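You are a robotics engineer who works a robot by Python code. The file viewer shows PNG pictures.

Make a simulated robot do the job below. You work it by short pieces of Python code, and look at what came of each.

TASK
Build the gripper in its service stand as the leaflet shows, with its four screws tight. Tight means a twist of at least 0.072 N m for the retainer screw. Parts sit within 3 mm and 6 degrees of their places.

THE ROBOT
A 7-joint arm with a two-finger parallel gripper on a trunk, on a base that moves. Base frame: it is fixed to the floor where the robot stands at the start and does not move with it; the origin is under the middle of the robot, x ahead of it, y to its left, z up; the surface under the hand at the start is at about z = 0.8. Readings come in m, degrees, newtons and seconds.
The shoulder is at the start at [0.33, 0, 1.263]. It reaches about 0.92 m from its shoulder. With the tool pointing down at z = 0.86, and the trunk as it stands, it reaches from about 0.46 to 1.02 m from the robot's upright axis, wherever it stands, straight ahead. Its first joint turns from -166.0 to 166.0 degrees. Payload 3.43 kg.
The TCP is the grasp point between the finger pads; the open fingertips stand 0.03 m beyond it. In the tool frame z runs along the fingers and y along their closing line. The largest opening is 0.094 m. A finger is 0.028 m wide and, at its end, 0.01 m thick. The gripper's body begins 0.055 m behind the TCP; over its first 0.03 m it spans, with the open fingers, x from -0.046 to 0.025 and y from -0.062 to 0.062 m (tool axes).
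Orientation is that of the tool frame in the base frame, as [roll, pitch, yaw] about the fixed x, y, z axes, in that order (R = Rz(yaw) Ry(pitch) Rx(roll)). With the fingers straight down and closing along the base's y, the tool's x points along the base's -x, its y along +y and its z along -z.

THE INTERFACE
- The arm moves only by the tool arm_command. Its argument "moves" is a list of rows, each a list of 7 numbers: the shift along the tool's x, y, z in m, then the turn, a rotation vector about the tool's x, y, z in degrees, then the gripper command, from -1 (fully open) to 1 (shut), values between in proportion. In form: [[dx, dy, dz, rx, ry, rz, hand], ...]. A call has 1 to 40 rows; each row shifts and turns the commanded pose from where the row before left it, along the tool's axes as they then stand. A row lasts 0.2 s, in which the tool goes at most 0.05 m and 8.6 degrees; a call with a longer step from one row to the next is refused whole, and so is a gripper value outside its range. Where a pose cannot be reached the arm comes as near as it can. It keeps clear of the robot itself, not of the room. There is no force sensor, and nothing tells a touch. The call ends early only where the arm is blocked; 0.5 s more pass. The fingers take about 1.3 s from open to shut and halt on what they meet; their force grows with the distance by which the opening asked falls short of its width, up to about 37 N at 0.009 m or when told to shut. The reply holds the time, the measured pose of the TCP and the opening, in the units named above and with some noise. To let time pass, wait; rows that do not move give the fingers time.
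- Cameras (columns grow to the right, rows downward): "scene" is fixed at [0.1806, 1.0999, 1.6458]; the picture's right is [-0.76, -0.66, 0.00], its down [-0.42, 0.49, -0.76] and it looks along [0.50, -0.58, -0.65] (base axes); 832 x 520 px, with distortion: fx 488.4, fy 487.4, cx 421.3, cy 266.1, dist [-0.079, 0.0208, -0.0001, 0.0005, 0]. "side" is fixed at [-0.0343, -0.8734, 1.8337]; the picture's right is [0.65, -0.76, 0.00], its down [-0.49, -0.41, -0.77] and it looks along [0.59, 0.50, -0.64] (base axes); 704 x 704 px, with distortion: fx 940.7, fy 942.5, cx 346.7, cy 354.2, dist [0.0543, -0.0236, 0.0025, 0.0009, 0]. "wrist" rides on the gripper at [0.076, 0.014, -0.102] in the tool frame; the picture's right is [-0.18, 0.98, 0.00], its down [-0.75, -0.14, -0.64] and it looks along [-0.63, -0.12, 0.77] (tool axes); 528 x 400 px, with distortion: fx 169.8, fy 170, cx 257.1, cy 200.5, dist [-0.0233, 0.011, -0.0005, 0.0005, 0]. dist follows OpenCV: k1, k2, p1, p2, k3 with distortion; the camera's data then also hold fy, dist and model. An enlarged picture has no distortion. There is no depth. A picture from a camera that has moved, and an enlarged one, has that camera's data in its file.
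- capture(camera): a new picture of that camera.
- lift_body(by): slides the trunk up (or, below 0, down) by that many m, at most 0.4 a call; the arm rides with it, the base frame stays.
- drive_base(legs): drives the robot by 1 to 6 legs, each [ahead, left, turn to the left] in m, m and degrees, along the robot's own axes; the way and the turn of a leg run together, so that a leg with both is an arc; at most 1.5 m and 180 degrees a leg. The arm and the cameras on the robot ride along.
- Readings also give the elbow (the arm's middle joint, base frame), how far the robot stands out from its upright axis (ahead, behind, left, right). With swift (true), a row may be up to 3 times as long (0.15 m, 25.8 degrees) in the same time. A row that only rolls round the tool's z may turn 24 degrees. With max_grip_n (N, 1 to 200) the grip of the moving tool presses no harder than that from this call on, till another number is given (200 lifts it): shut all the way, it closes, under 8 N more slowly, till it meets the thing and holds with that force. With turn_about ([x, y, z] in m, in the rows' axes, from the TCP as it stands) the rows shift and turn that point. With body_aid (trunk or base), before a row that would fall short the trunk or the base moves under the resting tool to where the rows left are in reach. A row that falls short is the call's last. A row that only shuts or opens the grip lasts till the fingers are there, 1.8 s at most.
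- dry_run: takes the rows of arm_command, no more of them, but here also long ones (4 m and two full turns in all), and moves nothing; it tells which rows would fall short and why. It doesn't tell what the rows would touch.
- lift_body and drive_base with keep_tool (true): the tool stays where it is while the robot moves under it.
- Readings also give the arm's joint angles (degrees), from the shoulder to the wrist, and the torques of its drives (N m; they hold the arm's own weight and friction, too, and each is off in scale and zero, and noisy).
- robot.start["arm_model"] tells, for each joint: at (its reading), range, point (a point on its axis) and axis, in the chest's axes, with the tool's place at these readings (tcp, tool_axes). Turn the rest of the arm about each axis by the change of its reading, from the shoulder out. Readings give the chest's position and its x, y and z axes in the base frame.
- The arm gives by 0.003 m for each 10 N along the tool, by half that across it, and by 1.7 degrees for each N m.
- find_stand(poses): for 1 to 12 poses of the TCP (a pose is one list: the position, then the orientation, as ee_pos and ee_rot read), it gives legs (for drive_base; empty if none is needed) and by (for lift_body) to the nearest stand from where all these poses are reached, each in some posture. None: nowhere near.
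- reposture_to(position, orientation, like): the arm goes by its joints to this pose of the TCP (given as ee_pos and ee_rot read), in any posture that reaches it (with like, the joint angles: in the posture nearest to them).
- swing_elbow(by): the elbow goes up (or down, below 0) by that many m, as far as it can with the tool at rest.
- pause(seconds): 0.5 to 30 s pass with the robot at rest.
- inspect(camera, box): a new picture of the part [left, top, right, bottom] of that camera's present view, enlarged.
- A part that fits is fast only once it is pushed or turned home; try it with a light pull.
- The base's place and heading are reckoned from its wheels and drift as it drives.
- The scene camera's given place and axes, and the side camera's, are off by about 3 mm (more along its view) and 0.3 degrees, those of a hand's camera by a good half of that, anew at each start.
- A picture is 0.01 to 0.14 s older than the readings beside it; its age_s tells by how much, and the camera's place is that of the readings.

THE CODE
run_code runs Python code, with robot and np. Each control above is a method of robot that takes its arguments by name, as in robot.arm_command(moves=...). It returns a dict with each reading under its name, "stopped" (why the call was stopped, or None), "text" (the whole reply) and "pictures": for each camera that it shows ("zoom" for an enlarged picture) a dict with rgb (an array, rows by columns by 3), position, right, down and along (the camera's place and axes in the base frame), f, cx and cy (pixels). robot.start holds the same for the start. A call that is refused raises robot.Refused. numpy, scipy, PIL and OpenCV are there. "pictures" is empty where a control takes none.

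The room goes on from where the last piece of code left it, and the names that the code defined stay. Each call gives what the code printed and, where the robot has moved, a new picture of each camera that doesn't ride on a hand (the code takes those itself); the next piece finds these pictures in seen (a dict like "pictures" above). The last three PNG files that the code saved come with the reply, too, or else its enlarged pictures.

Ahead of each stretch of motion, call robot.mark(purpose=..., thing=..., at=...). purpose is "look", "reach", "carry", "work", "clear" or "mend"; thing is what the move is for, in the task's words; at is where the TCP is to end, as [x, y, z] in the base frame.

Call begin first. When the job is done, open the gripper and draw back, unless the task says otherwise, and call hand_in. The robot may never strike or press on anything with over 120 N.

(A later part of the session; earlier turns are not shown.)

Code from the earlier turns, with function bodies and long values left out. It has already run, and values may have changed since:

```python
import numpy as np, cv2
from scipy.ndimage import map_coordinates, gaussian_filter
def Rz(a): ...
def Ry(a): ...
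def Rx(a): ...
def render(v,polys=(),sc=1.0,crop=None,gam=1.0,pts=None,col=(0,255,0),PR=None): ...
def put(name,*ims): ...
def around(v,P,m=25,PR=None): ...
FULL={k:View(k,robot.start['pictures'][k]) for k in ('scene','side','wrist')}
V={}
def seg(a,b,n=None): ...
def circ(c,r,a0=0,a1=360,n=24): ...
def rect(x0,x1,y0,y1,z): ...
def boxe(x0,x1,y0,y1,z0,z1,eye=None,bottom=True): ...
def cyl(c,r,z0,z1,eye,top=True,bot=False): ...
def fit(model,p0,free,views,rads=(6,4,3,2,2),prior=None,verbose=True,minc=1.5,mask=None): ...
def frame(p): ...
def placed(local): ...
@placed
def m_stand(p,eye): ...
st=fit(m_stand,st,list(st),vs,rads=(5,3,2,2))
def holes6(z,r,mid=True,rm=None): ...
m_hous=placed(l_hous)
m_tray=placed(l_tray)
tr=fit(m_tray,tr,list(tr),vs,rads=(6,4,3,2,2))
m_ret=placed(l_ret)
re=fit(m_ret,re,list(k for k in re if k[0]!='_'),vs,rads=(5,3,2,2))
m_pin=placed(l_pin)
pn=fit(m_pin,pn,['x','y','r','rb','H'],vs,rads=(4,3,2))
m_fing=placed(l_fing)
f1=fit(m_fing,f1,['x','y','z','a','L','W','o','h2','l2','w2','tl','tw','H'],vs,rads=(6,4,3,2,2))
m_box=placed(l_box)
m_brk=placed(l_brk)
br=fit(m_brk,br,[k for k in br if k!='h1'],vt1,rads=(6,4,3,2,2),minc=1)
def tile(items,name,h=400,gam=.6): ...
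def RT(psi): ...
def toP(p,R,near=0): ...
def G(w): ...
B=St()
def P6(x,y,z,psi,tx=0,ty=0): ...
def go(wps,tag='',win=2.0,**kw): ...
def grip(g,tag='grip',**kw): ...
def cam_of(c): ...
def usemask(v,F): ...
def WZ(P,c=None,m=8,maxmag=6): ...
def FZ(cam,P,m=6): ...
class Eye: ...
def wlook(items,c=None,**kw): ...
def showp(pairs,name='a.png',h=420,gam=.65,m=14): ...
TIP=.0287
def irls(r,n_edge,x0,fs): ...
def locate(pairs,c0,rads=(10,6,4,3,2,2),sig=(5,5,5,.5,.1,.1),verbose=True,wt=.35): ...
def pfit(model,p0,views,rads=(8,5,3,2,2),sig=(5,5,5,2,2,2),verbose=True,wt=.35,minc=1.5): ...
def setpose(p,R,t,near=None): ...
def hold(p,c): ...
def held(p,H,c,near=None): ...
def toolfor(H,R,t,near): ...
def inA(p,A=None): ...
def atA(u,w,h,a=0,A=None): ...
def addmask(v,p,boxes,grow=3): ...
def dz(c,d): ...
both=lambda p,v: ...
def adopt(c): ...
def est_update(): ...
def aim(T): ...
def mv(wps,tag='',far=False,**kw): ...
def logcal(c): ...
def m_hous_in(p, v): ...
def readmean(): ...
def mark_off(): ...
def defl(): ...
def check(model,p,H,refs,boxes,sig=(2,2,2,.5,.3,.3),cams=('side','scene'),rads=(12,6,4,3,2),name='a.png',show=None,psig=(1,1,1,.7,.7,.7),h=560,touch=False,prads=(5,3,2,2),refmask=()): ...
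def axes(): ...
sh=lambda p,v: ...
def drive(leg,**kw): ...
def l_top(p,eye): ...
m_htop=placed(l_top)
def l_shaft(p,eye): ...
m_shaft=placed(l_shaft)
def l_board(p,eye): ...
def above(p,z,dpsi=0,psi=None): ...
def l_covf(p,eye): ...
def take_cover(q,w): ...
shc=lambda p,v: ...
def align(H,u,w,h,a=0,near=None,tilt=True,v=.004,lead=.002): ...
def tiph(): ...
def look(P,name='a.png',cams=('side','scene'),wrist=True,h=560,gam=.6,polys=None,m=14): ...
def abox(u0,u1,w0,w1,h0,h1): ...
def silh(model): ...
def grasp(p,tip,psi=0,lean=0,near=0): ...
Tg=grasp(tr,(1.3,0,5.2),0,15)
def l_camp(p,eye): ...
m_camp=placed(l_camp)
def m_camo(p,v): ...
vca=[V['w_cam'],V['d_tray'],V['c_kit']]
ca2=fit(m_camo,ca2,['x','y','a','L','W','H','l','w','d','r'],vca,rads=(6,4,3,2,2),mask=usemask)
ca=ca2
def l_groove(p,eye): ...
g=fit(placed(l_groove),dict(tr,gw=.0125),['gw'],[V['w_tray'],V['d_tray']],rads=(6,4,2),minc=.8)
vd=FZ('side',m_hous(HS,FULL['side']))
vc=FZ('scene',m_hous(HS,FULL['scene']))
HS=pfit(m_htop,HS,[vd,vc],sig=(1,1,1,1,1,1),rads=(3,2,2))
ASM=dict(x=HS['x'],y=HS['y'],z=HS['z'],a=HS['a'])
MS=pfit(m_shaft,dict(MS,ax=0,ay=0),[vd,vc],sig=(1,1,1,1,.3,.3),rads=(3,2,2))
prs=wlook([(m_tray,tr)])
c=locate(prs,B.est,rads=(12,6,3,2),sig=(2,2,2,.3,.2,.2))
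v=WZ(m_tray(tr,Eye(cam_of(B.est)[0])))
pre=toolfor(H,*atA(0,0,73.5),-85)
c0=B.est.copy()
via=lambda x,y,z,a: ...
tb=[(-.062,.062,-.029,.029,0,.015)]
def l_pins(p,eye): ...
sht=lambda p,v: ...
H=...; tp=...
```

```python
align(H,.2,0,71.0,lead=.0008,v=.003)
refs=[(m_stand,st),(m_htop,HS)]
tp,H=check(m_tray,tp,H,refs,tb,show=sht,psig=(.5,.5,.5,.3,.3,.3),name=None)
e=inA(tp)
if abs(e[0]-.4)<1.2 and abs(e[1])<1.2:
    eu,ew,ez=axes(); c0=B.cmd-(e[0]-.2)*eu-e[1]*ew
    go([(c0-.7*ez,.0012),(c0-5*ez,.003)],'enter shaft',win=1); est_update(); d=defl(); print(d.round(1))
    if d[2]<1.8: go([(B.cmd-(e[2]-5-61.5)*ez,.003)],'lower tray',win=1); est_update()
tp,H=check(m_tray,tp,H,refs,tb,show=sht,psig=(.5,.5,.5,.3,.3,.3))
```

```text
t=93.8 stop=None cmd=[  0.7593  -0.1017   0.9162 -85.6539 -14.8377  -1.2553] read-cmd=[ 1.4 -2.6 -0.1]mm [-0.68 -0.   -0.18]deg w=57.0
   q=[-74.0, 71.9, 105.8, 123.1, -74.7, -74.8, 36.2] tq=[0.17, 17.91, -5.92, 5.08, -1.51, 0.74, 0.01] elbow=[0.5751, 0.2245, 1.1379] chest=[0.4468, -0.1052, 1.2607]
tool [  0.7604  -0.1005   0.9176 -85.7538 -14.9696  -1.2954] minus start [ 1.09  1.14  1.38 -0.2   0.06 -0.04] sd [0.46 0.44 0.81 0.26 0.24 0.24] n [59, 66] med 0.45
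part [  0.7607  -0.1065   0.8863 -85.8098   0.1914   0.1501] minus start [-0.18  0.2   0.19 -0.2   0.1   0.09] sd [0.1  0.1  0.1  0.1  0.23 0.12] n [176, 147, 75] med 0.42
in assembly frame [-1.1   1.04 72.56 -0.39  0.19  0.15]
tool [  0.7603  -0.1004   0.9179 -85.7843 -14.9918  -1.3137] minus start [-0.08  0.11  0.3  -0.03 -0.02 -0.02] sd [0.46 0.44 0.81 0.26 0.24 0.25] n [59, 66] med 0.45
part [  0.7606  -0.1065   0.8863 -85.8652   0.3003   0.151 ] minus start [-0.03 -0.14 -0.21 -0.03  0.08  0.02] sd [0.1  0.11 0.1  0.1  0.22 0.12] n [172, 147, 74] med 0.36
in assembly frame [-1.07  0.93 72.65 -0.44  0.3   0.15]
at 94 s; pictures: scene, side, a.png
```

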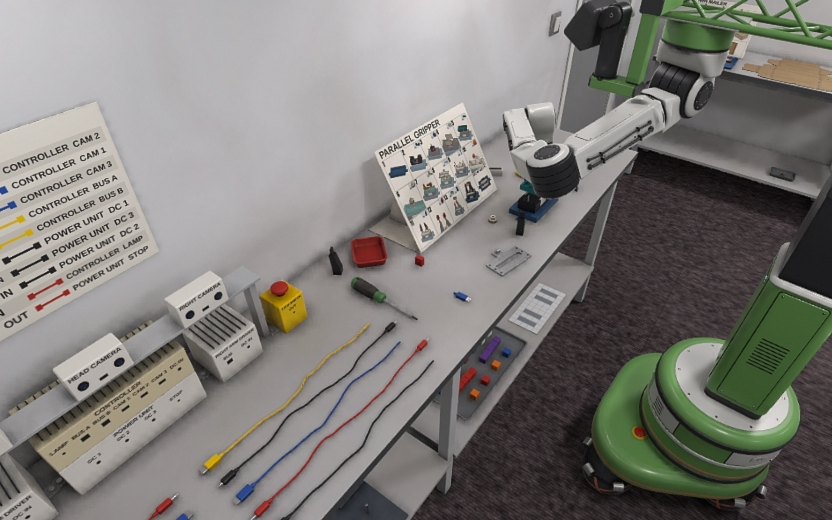

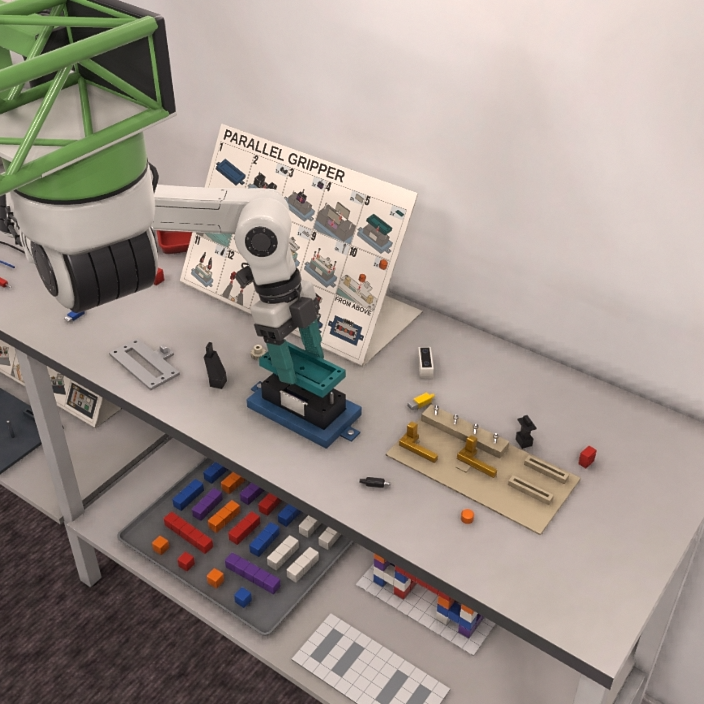

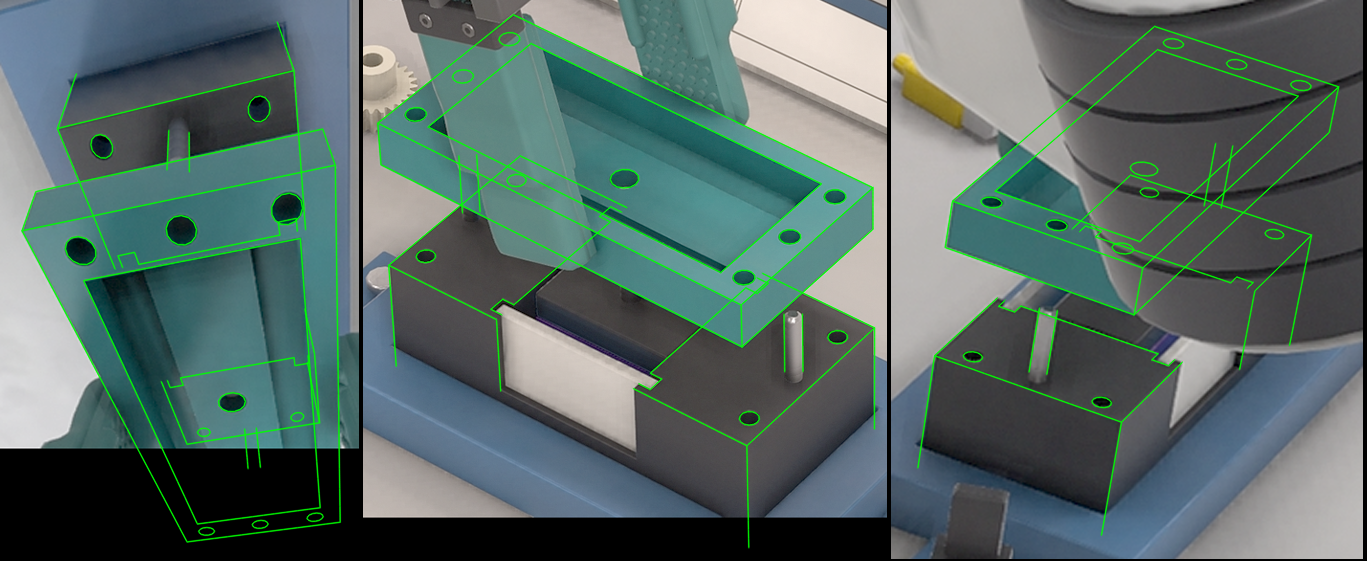

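```python
eu,ew,ez=axes()
def corrected(p,u,w,h,a=0,gain=1.,tilt=0.):
    """the commanded pose that would bring the held part p to (u,w,h,a)"""
    e=inA(p); H=hold(p,B.est); Ra,ta=frame(ASM); da=(a-e[3]+180)%360-180
    R=Ra@Rz(e[3]+gain*da)@Ry(e[5]*(1-tilt))@Rx(e[4]*(1-tilt)); t=ta+Ra@np.array([e[0]+gain*(u-e[0]),e[1]+gain*(w-e[1]),h])/1000
    return aim(toolfor(H,R,t,B.est[3]))
c1=corrected(tp,.2,0,70.5); c2=corrected(tp,.2,0,66.5)
go([(c1,.0013),(c2,.002)],'enter shaft',win=1); est_update(); d=defl(); print(d.round(1))
if d[2]<1.8: go([(B.cmd-5*ez,.002)],'lower tray',win=1); est_update()
tp,H=check(m_tray,tp,H,refs,tb,show=sht,psig=(.5,.5,.5,.3,.3,.3))
vd=B.vs[1]; addmask(vd,tp,tb); vc=B.vs[2]; addmask(vc,tp,tb)
print(inA(pfit(m_htop,HS,[vd,vc],sig=(.5,.5,.1,.3,.05,.05),rads=(3,2,2))))
```

```text
t=95.3 stop=None cmd=[  0.7594  -0.1018   0.9118 -85.2105 -14.8281  -1.3711] read-cmd=[ 0.7 -5.2 -2.1]mm [-0.52  0.01 -0.22]deg w=57.0
   q=[-73.9, 71.2, 106.5, 122.9, -73.6, -74.5, 35.6] tq=[-0.29, 17.85, -6.39, 5.36, -1.52, 0.83, 0.05] elbow=[0.5741, 0.2187, 1.1319] chest=[0.4467, -0.1052, 1.2607]
[ 0.7 -1.1 -0.   0.1 -0.  -0.1]
t=96.5 stop=None cmd=[  0.7594  -0.1018   0.9068 -85.2105 -14.8281  -1.3711] read-cmd=[ 1.  -5.6 -1.8]mm [-0.52  0.01 -0.22]deg w=57.0
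   q=[-73.9, 70.9, 107.0, 122.4, -73.1, -74.2, 35.9] tq=[-0.22, 18.05, -6.36, 5.26, -1.56, 0.83, 0.15] elbow=[0.5733, 0.2212, 1.1289] chest=[0.4467, -0.1052, 1.2607]
tool [  0.76    -0.1027   0.9065 -85.3781 -15.1391  -1.4822] minus start [ 0.61 -0.92 -0.31 -0.04 -0.16 -0.05] sd [0.45 0.4  0.8  0.27 0.24 0.26] n [59, 55] med 0.56
part [  0.7606  -0.1089   0.8749 -85.3362   0.3577   0.0749] minus start [ 0.19 -0.07 -0.01  0.12  0.01  0.09] sd [0.1  0.11 0.1  0.1  0.22 0.12] n [171, 145, 80] med 0.43
in assembly frame [ 1.34  0.74 61.19  0.09  0.36  0.07]
part [  0.7599  -0.108    0.8137 -85.4008  -0.0835  -0.0029] minus start [ 0.1  -0.32  0.01  0.02 -0.    0.  ] sd [0.14 0.16 0.09 0.14 0.05 0.05] n [131, 95] med 0.38
[ 0.32  0.07  0.01  0.02 -0.08 -0.  ]
at 97 s; pictures: scene, side, a.png
```

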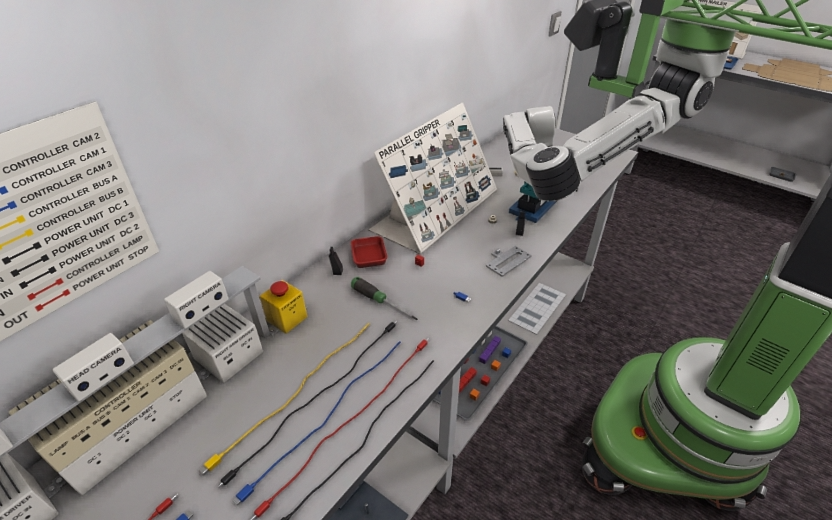

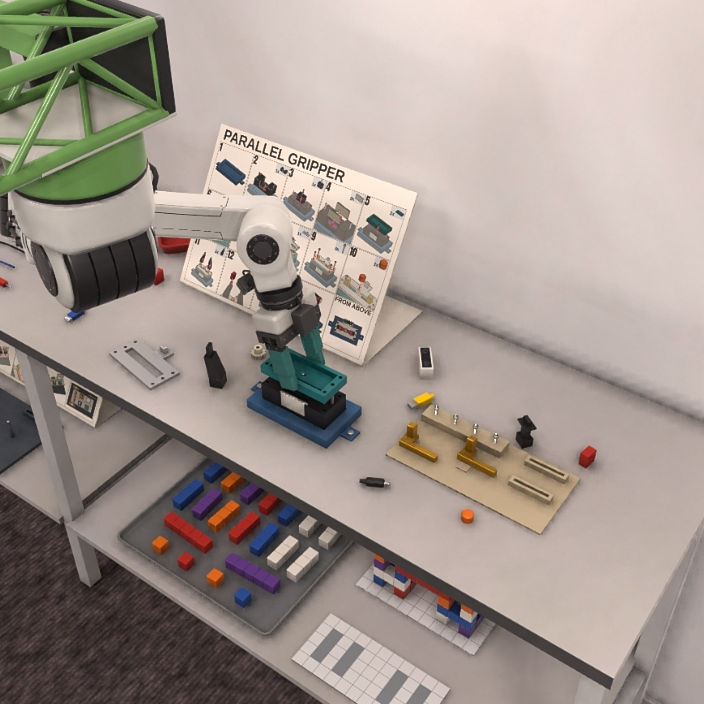

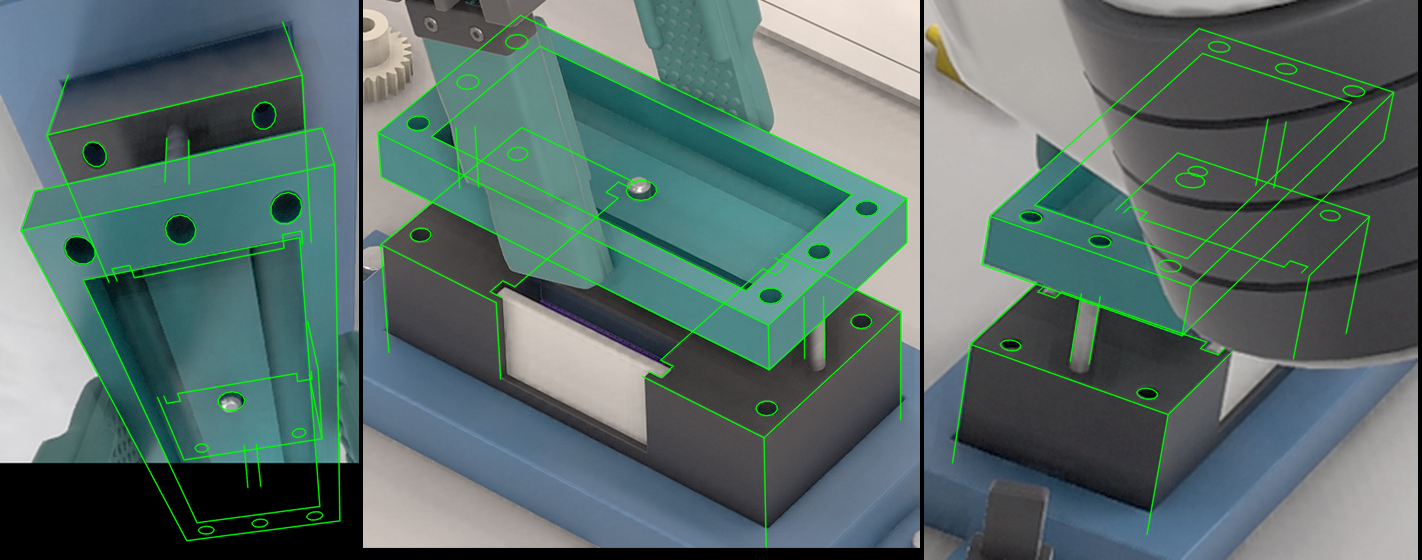

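```python
c1=corrected(tp,.32,.07,60.4,gain=.75,tilt=.5); c2=dz(c1,-.004)
go([(c1,.001),(c2,.0016)],'enter pins',win=1); est_update()
tp,H=check(m_tray,tp,H,refs,tb,show=sht,psig=(.5,.5,.7,.3,.3,.5),touch=True,prads=(7,5,3,2,2))
```

```text
t=97.8 stop=None cmd=[  0.7596  -0.1019   0.9017 -85.2497 -14.8834  -1.1847] read-cmd=[-0.1 -4.  -2. ]mm [-0.66  0.01  0.22]deg w=57.0
   q=[-74.1, 70.6, 107.6, 121.7, -73.1, -74.0, 36.6] tq=[-0.48, 18.26, -4.96, 4.97, -1.75, 0.0, -0.01] elbow=[0.57, 0.2192, 1.1276] chest=[0.4468, -0.1053, 1.2607]
readings: deflection [-0.9  1.4 -1.4 -0.1  0.   0.4]
tool [  0.7591  -0.1011   0.9011 -85.4904 -15.2379  -0.895 ] minus start [-0.48  0.85 -0.54 -0.01 -0.09  0.  ] sd [0.45 0.39 0.8  0.27 0.25 0.27] n [60, 40] med 0.38
pressed back by [-0.48  0.85 -0.54]
part [  0.7594  -0.1074   0.8694 -85.4968  -0.19     0.1427] minus start [-0.   -0.01 -0.12  0.03  0.01  0.12] sd [0.1  0.12 0.11 0.1  0.22 0.14] n [171, 145, 89] med 0.47
in assembly frame [-0.3  -0.4  55.74 -0.07 -0.19  0.14]
at 98 s; pictures: scene, side, a.png
```

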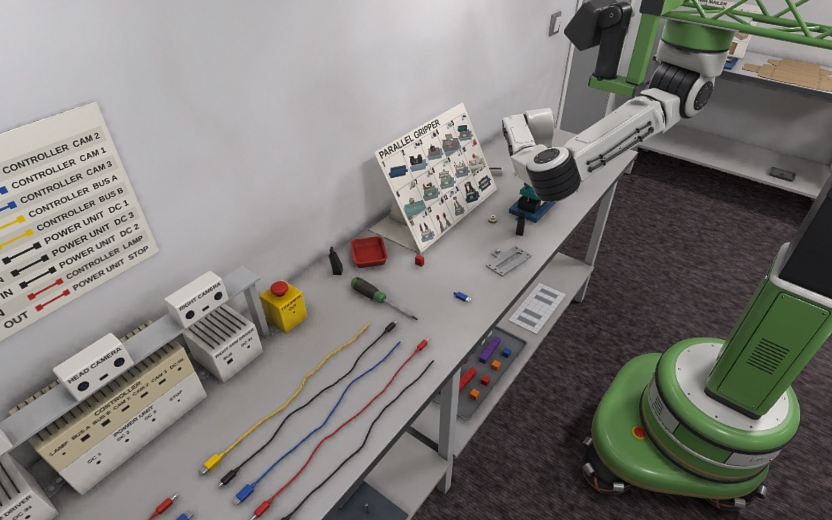

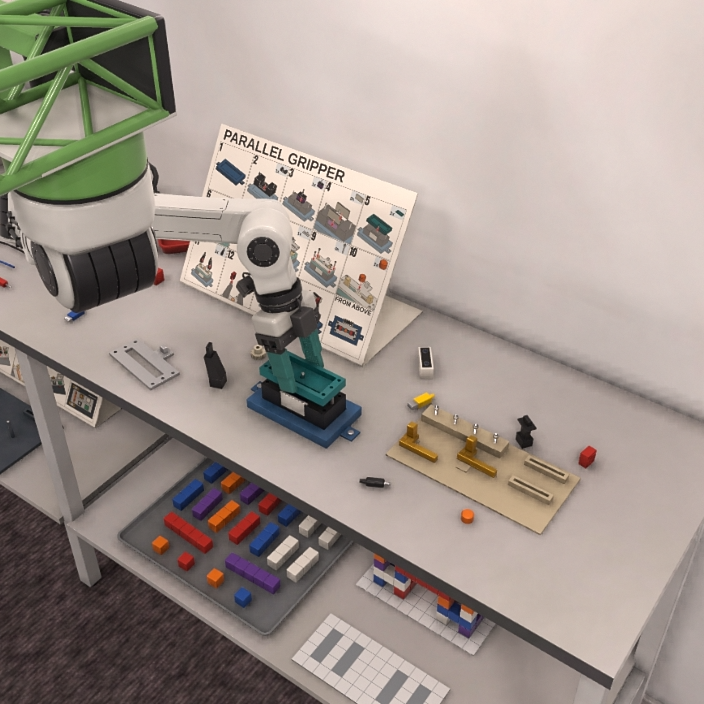

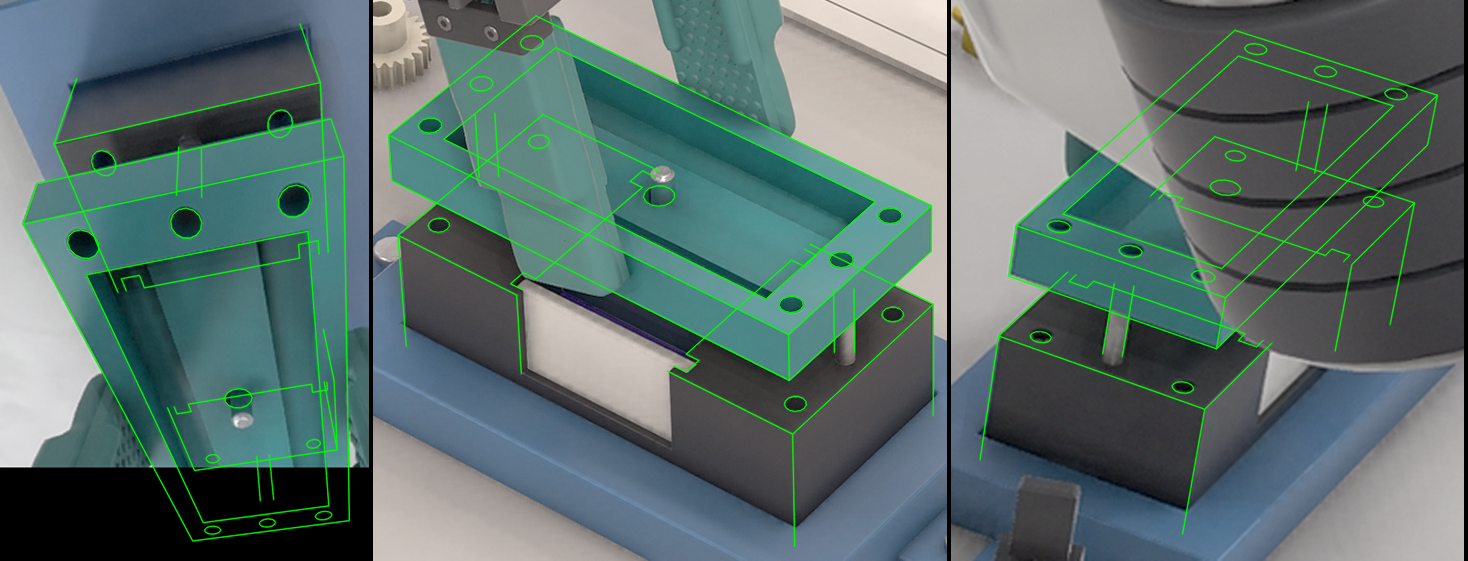

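```python
c0=B.cmd.copy()
go([(c0-14*ez,.004),(c0-21*ez,.0025)],'seat tray',win=1.5); est_update()
tp,H=check(m_tray,tp,H,[(m_stand,st)],tb+[(-.062,.062,-.029,.029,-.038,0)],show=sht,psig=(1,1,1.5,.3,.3,.5),touch=True,prads=(9,6,3,2,2),sig=(1,1,1,.3,.2,.2))
```

```text
t=99.5 stop=None cmd=[  0.7596  -0.1019   0.8807 -85.2497 -14.8834  -1.1847] read-cmd=[ 1.2 -4.4  2. ]mm [-0.64 -0.07  0.01]deg w=57.0
   q=[-74.4, 69.1, 109.5, 120.3, -71.2, -72.7, 37.7] tq=[-0.46, 16.77, -2.85, 6.25, -1.82, -0.54, -0.1] elbow=[0.5676, 0.217, 1.1194] chest=[0.4468, -0.1052, 1.2608]
readings: deflection [-0.2  0.3  2.1 -0.1 -0.1  0.3]
tool [  0.7591  -0.102    0.883  -85.5127 -15.2599  -1.0056] minus start [-0.45 -0.05  0.21 -0.04 -0.    0.02] sd [0.35 0.27 0.77 0.24 0.19 0.19] n [48] med 0.30
pressed back by [-0.45 -0.05  2.33]
part [  0.7595  -0.108    0.8517 -85.4875  -0.062    0.1127] minus start [0.08 0.25 0.38 0.02 0.01 0.  ] sd [0.1  0.11 0.11 0.1  0.22 0.13] n [166, 142, 100] med 0.31
in assembly frame [ 0.37 -0.29 37.99 -0.07 -0.06  0.11]
at 100 s; pictures: scene, side, a.png
```

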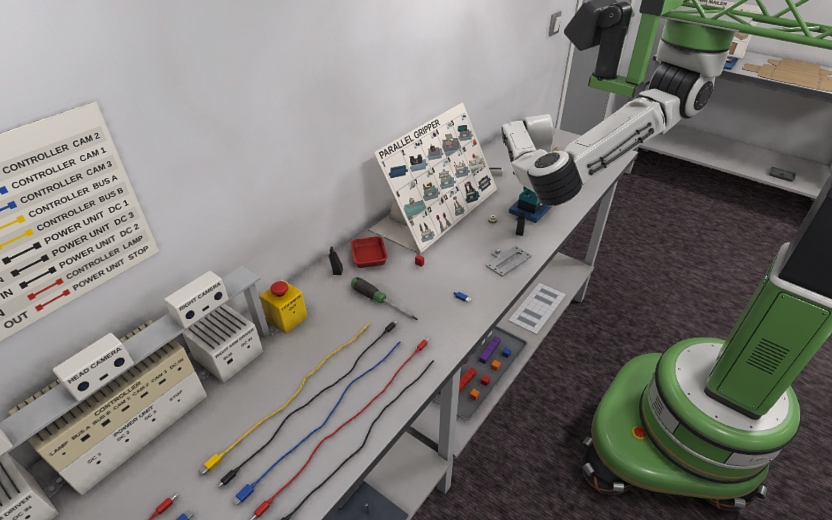

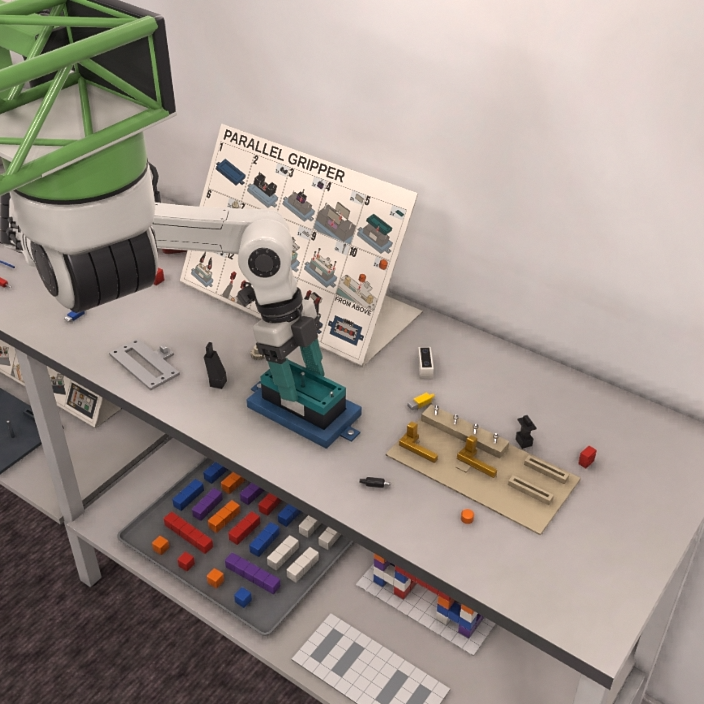

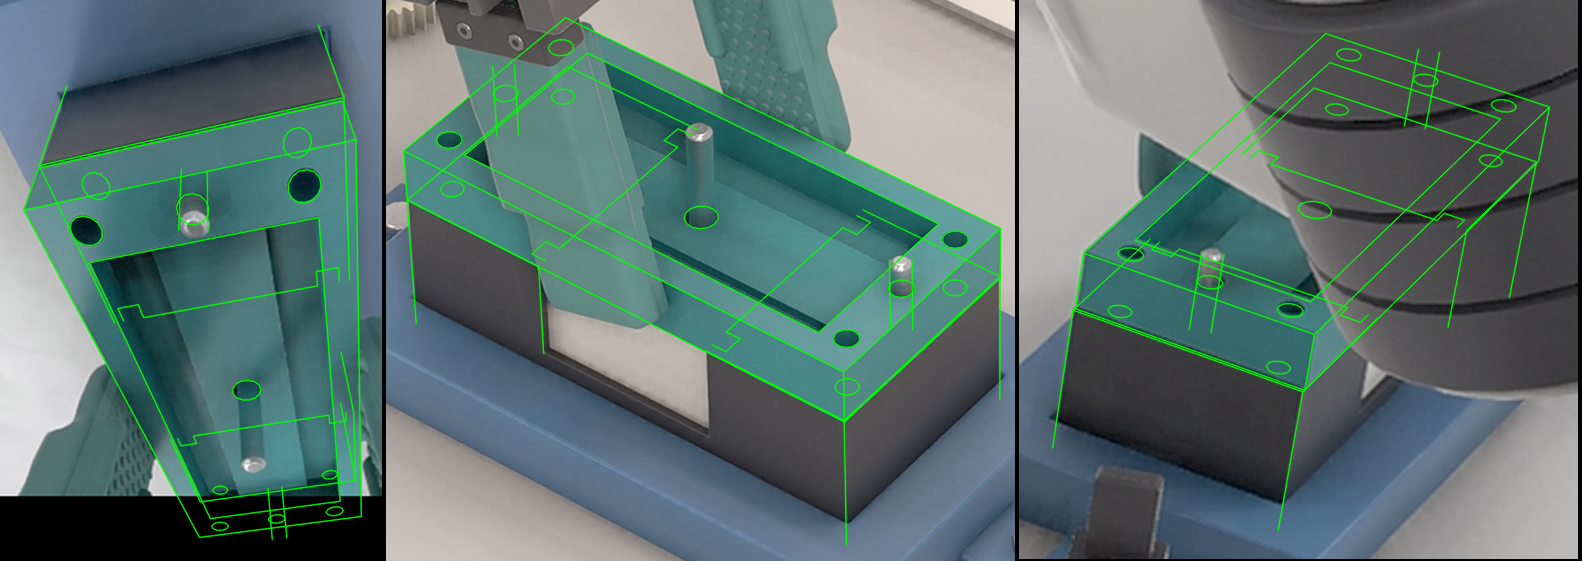

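```python
TS=dict(tp)
robot.mark(purpose='clear',thing='tray',at=[float(x) for x in dz(B.est,.06)[:3]])
grip(G(.070),quiet=True)
robot.mark(purpose='reach',thing='pinion',at=[pn['x'],pn['y'],.8414])
c0=B.cmd+B.err
mv([(dz(c0,.042),.018),(P6(.775,-.06,.945,-85.5,-9,-1),.035,G(.06)),(P6(pn['x']-.002,pn['y']-.01,.915,-85.5),.035,G(.03)),(P6(pn['x'],pn['y'],.868,-85.5),.02),(P6(pn['x'],pn['y'],.862,-85.5),.004)],'to pinion',far=True,win=2.2)
def l_pinw(p,eye): return cyl((0,0),p['r'],p['h0']+.001,p['H'],eye)+[circ((0,0,p['H']),p['rb'],n=14)]
prs=wlook([(m_pin,pn),(m_fing,f1),(m_ret,re),(m_tray,TS)],m=16)
c=locate(prs[:3],B.est,rads=(25,15,8,4,3,2),sig=(3,3,2,.5,.2,.2)); logcal(c); adopt(c); mark_off()
def phase(v,p,r=.0121,h=.008):
    R,t=frame(dict(p,a=0)); th=np.radians(np.arange(0,360,.5)); q=v.proj(np.stack([r*np.cos(th),r*np.sin(th),h+0*th],1)@R.T+t)
    I=sum(map_coordinates(ch,[q[:,1],q[:,0]],order=1) for ch in v.g); ok=usemask(v,q)
    e=v.PR()[0]-t; az=np.arctan2(e[1],e[0]); ok&=np.cos(th-az)>-.75
    I=I-gaussian_filter(I,20,mode='wrap'); z=(I*np.exp(24j*th))[ok].mean(); return round(np.degrees(np.angle(z))/24%15,2),round(abs(z),1)
print('tooth phase',phase(prs[0][0],pn),phase(V['d_pin'],pn),phase(V['c_stand'],pn))
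ph=phase(prs[0][0],pn)[0]
def teeth(p,ph,h=.008): return [np.array([[r*np.cos(a),r*np.sin(a),h] for r in(.0107,.013)])@frame(dict(p,a=0))[0].T+frame(p)[1] for a in np.radians(ph+15*np.arange(24))]
tile([(lambda p,v:m_pin(p,v)+teeth(p,ph),pn,v) for v in(prs[0][0],V['d_pin'])]+[(m_fing,f1,prs[1][0])],'a.png',480,gam=.9)
```

```text
t=103.3 stop=None cmd=[  0.8123   0.0457   0.862  -85.5      0.       0.    ] read-cmd=[ 2.8 -5.  -2.6]mm [-0.6   0.21 -0.09]deg w=29.7
   q=[-75.9, 76.3, 109.5, 104.4, -71.1, -75.2, 53.7] tq=[-0.18, 22.1, -7.22, 3.86, -1.15, 0.36, -0.01] elbow=[0.5658, 0.2331, 1.1612] chest=[0.4467, -0.1052, 1.2606]
tool [  0.8117   0.0473   0.8604 -85.7877   0.0354  -0.0366] minus start [-0.62  1.59 -1.62 -0.29  0.04 -0.04] sd [0.14 0.2  0.29 0.11 0.13 0.16] n [51, 157, 94] med 0.40
tooth phase (np.float64(10.75), np.float64(41.3)) (np.float64(10.76), np.float64(25.8)) (np.float64(10.22), np.float64(20.4))
at 103 s; pictures: scene, side, a.png
```

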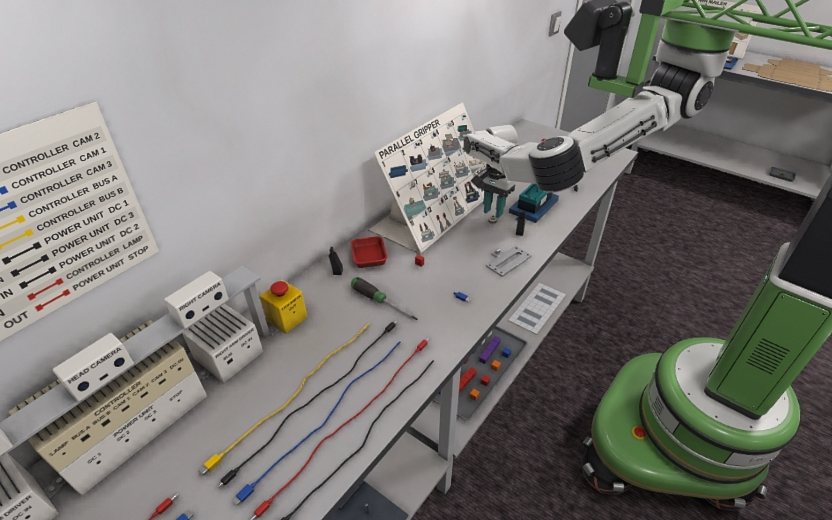

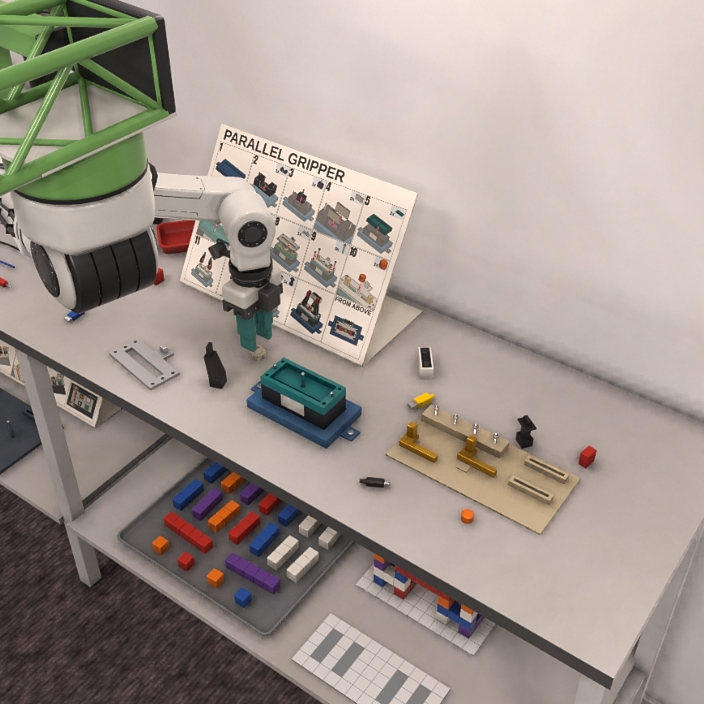

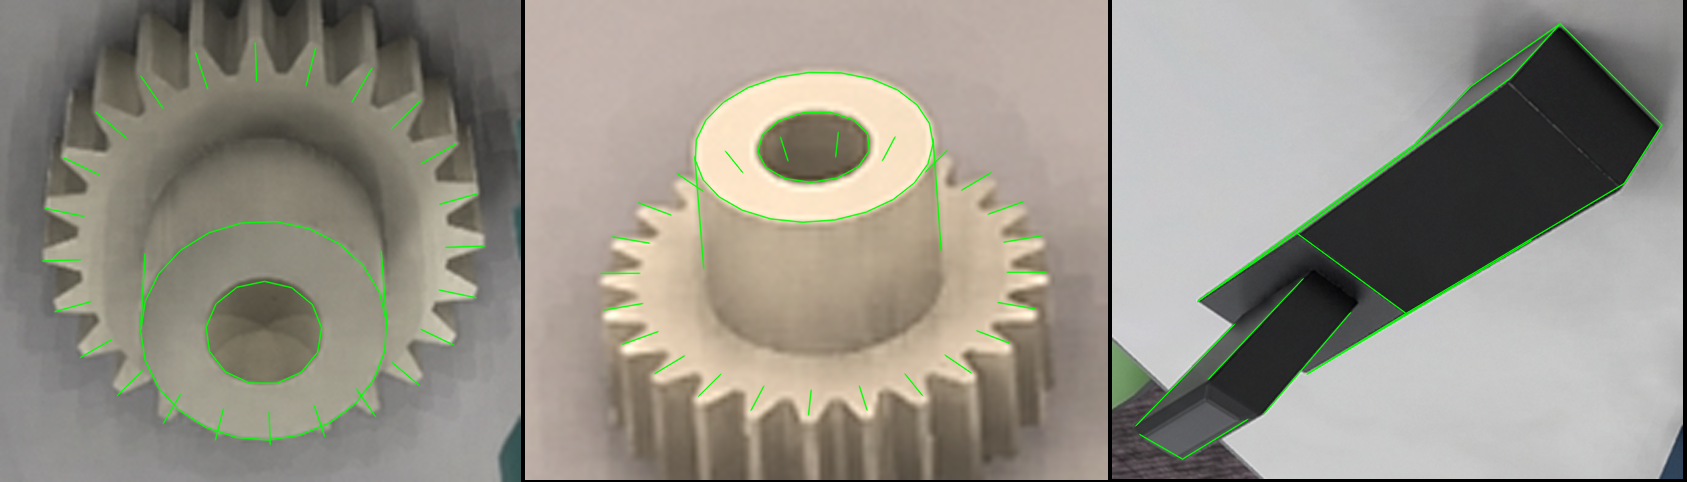

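```python
def l_trayc(p,eye):   # tray on the housing: without its lower edges
    L,W,H,l,w=p['L']/2,p['W']/2,p['H'],p['l']/2,p['w']/2
    return [e for e in boxe(-L,L,-W,W,0,H,eye) if e[:,2].max()>.005]+rect(-l,l,-w,w,H)+holes6(H,p['rh'],False)
m_trayc=placed(l_trayc)
def l_sh(p,eye): return cyl((0,0),.003,-.022,-.0015,eye,top=False)
m_sh=placed(l_sh)
def remeasure(name=None,shaft=True,extra=()):
    global TS,ASM,SH
    P=m_trayc(TS,FULL['side']); vs=[FZ(k,P+abox(0,0,0,0,70,75)) for k in('side','scene')]
    for v in vs:
        for pp,bb in extra: addmask(v,pp,bb)
    TS=pfit(m_trayc,TS,vs,sig=(1,1,.3,.5,.1,.1),rads=(4,3,2,2)); print('tray',inA(TS))
    ASM=dict(x=TS['x'],y=TS['y'],z=ASM['z'],a=TS['a'])
    if shaft: SH=pfit(m_sh,SH,vs,sig=(1,1,.01,.01,.05,.05),rads=(4,3,2,2),verbose=False); print('shaft',inA(SH))
    if name: tile([(lambda p,v:m_trayc(TS,v)+m_sh(SH,v),None,v) for v in vs],name,450)
    return vs
SH=dict(x=MS['x'],y=MS['y'],z=ASM['z']+.0697,a=0,ax=0,ay=0); TS.update(ax=0,ay=0)
remeasure('b.png')
pn['a']=10.75; pn['h0']=.0077
Tg=P6(pn['x'],pn['y'],.8417,-85.5)
mv([(dz(Tg,.006),.008),(Tg,.003)],'down pinion',quiet=True,win=1.5)
grip(1.)
v=WZ(m_pin(pn,Eye(cam_of(B.est)[0])),m=16)
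pp=pfit(m_pin,pn,[v],rads=(16,10,6,3,2),sig=(2,2,.7,.01,.2,.2)); H=hold(pp,B.est); print(H[1]*1000,phase(v,pp,h=.0077))
assert .010<B.r['width']<.015
R,t=atA(*inA(SH)[:2],74); pre=toolfor(H,Rz(9.6),t,-85)
robot.mark(purpose='carry',thing='pinion',at=[float(x) for x in dz(pre,-.0295)[:3]])
c0=B.est.copy()
mv([(dz(c0,.03),.015),(P6(.805,.025,.935,-85.7),.03),(dz(pre,.022)+P6(.003,.01,0,0),.03),(dz(pre,.004),.012),(pre,.003)],'carry pinion',far=True,win=2)
pb=[(-.013,.013,-.013,.013,0,.008),(-.007,.007,-.007,.007,0,.0175)]
pp=held(pp,H,B.est)
shp=lambda p,v:m_pin(p,v)+m_sh(SH,v)+m_trayc(TS,v)
pp,H=check(m_pin,pp,H,[(m_trayc,TS),(m_stand,st)],pb,show=shp,rads=(25,15,8,4,3,2),sig=(3,3,2,.5,.3,.3),psig=(.7,.7,.7,.01,.3,.3))
```

```text
part [  0.7593  -0.1082   0.8518 -85.5573   0.004    0.0165] minus start [-0.21 -0.18  0.09 -0.07  0.    0.02] sd [0.15 0.15 0.16 0.14 0.09 0.08] n [148, 106] med 0.14
tray [ 0.54 -0.51 38.08 -0.14  0.    0.02]
shaft [ 0.01  0.45 69.7  85.56 -0.    0.  ]
t=105.8 stop=None cmd=[  0.8123   0.0457   0.8417 -85.2123  -0.0354   0.0366] read-cmd=[ 1.3 -6.9  1.3]mm [-0.49  0.23 -0.02]deg w=11.8
   q=[-75.3, 75.1, 111.1, 103.0, -69.8, -73.7, 53.0] tq=[-0.01, 22.43, -6.94, 3.89, -1.22, 0.34, 0.05] elbow=[0.5644, 0.2314, 1.1547] chest=[0.4472, -0.1052, 1.2615]
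part [ 0.8123  0.0478  0.8038 10.75   -0.006   0.0013] minus start [ 0.05  2.07 -0.16  0.   -0.01  0.  ] sd [0.42 0.45 0.68 0.01 0.2  0.2 ] n [9] med 0.33
[ 2.0602  0.2079 37.8566] (np.float64(8.84), np.float64(22.8))
t=108.9 stop=None cmd=[  0.7597  -0.1103   0.9256 -86.65     0.0061  -0.0002] read-cmd=[ 1.9 -5.9  0.9]mm [-0.35 -0.   -0.1 ]deg w=11.8
   q=[-60.6, 77.0, 104.6, 124.4, -71.0, -85.7, 21.7] tq=[-0.41, 19.35, -6.16, 4.76, -1.23, 0.39, 0.01] elbow=[0.6537, 0.1936, 1.1666] chest=[0.448, -0.1057, 1.2592]
tool [  0.7598  -0.1116   0.9264 -86.7538  -0.0899   0.0444] minus start [ 0.08 -1.33  0.83 -0.1  -0.1   0.04] sd [0.37 0.3  0.79 0.22 0.24 0.24] n [89, 47] med 0.23
part [ 0.7599 -0.1096  0.8885  9.4961 -0.0843  0.0624] minus start [ 0.05  0.   -0.02 -0.    0.    0.  ] sd [0.37 0.38 0.61 0.01 0.3  0.3 ] n [9, 0, 0] med 0.36
in assembly frame [ 1.41  0.45 74.81 95.05 -0.08  0.06]
at 109 s; pictures: scene, side, b.png, a.png
```

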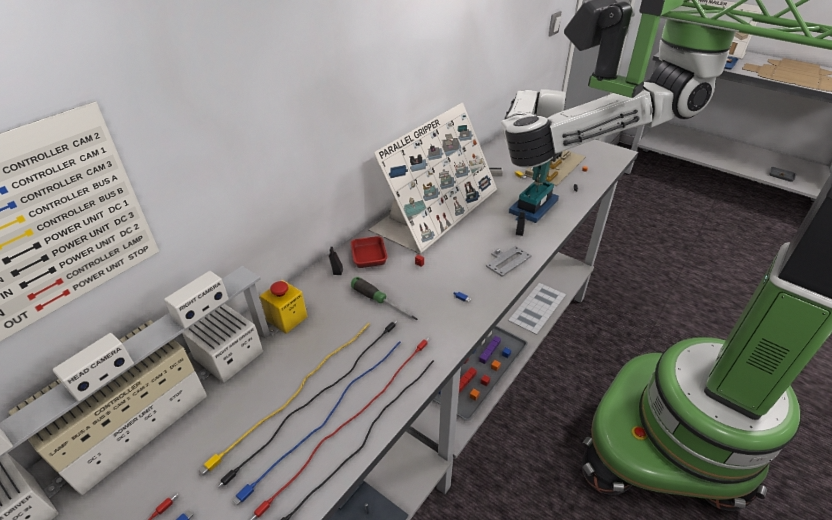

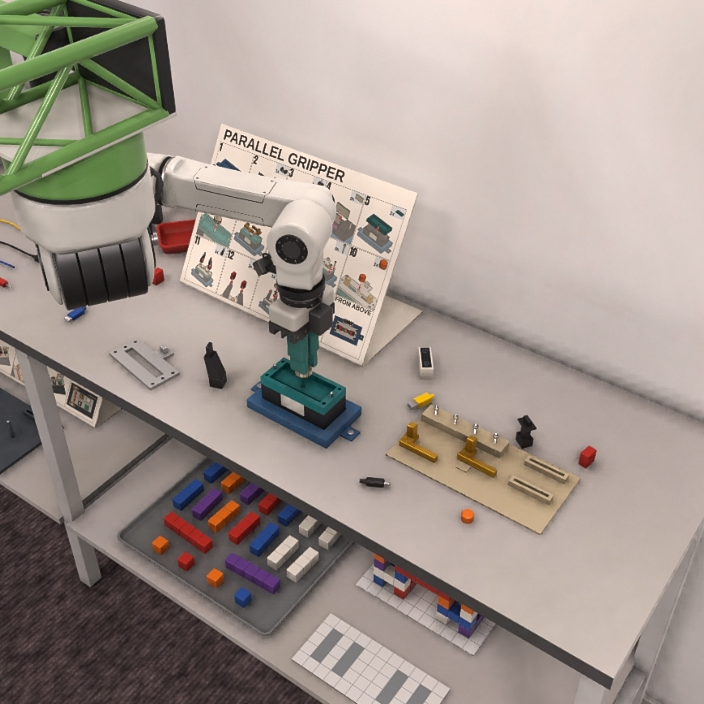

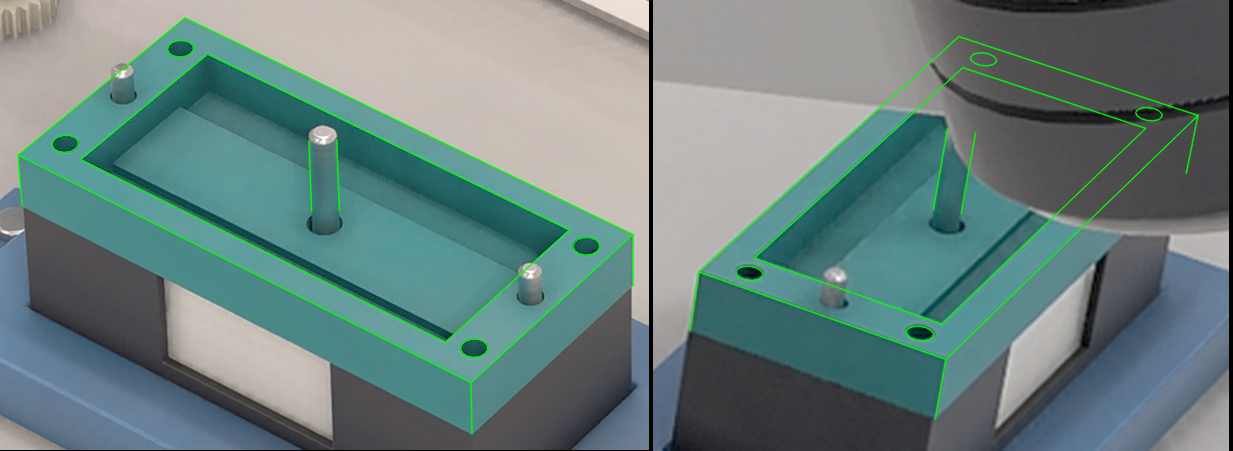

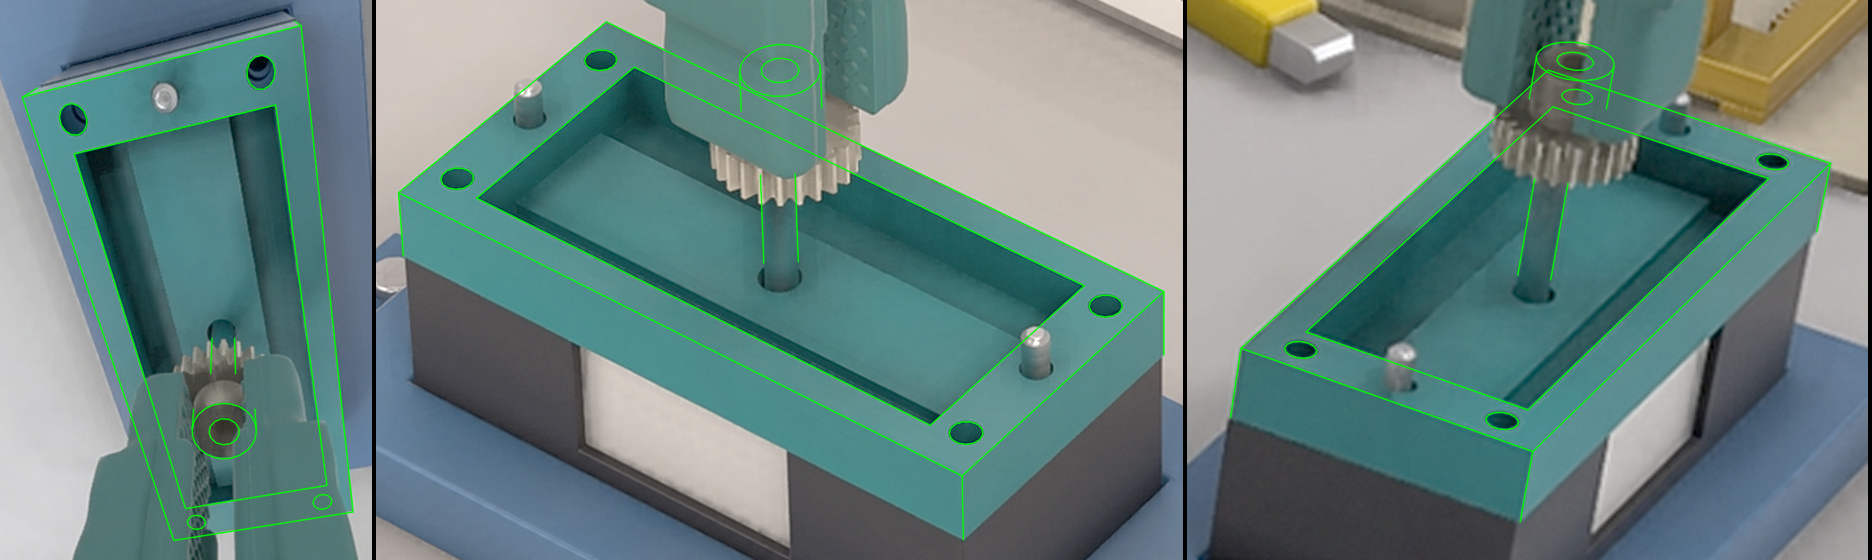

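```python
def l_gear(p,eye,bottom=True):
    az=np.arctan2(eye[1],eye[0]); out=[]
    rr=[.0108,.013,.013,.0108]; da=np.radians([-5.3,-1.2,1.2,5.3])
    for k in range(24):
        a=np.radians(15*k)
        if np.cos(a-az)>-.1:
            out.append(np.array([[r*np.cos(a+d),r*np.sin(a+d),.0077] for r,d in zip(rr,da)]))
            out.append(np.array([[.013*np.cos(a+d),.013*np.sin(a+d),0] for d in da[1:3]]))
    return out
m_gear=placed(l_gear)
vw,vd,vc=B.vs; vw.m=None
def l_bore(p,eye):
    az=np.degrees(np.arctan2(eye[1],eye[0])); return [circ((0,0,p['H']),p['rb'],n=24),circ((0,0,p['H']),p['r'],az-45,az+45,14)]
q=pfit(placed(l_bore),pp,[vw],rads=(5,3,2),sig=(1,1,.3,.01,.1,.1),minc=1); print(inA(q))
ims=[]
for v in (vw,vd,vc):
    P=m_gear(q,v)+placed(l_bore)(q,v); cc=around(v,P,16); s=450/(cc[3]-cc[1]); ims+=[render(v,P+m_sh(SH,v),s,cc,.7)]
put('a.png',*ims)
```

```text
part [ 0.7599 -0.1096  0.8885  9.4961 -0.0841  0.0626] minus start [-0.03  0.01 -0.   -0.    0.    0.  ] sd [0.23 0.21 0.3  0.01 0.1  0.1 ] n [30] med 0.28
[ 1.4   0.42 74.81 95.05 -0.08  0.06]
at 109 s; pictures: a.png
```

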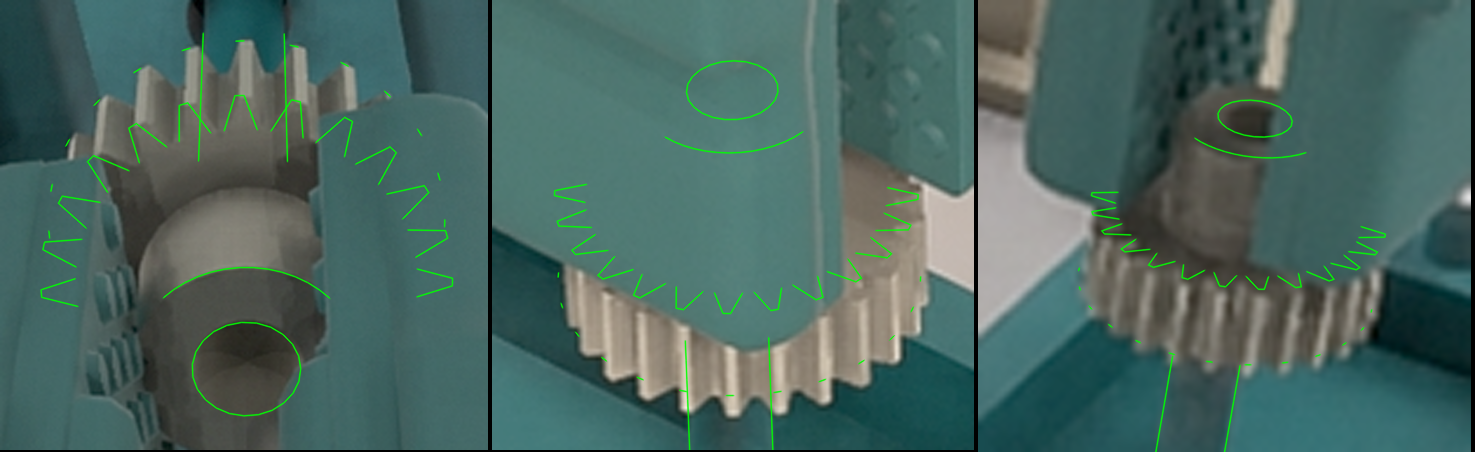

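```python
def l_gear2(p,eye):
    az=np.arctan2(eye[1],eye[0]); out=[]; near=np.linalg.norm(eye)<.4
    if near: out+=l_bore(p,eye)
    for k in range(24):
        a=np.radians(15*k)
        if np.cos(a-az)>(.7 if near else .35):
            out.append(np.array([[.0129*np.cos(a+d),.0129*np.sin(a+d),0] for d in np.radians([-1,-.3,.3,1])]))
    if not near: out+=cyl((0,0),.0129,0,.004,eye,top=False)
    return out
m_gear2=placed(l_gear2)
q0=dict(q); q0['y']-=.0007; q0['z']-=.0014; vd.m=None; vc.m=None
q=pfit(m_gear2,q0,[vw,vd,vc],rads=(3,2,2),sig=(1,1,1,1,.2,.2),minc=1); print(inA(q),inA(SH),hold(q,B.est)[1]*1000)
ims=[]
for v in (vw,vd,vc):
    P=m_gear(q,v)+placed(l_bore)(q,v); cc=around(v,P,16); s=400/(cc[3]-cc[1]); ims+=[render(v,P,s,cc,.7)]
put('a.png',*ims)
```

```text
part [ 0.7597 -0.1104  0.887   9.4955 -0.0706  0.0637] minus start [-0.12 -0.11 -0.09 -0.    0.01  0.  ] sd [0.14 0.12 0.19 1.   0.19 0.2 ] n [42, 38, 38] med 0.29
[ 2.2   0.23 73.31 95.05 -0.07  0.06] [ 0.01  0.45 69.7  85.56 -0.    0.  ] [ 1.2694  0.0628 39.3735]
at 109 s; pictures: a.png
```

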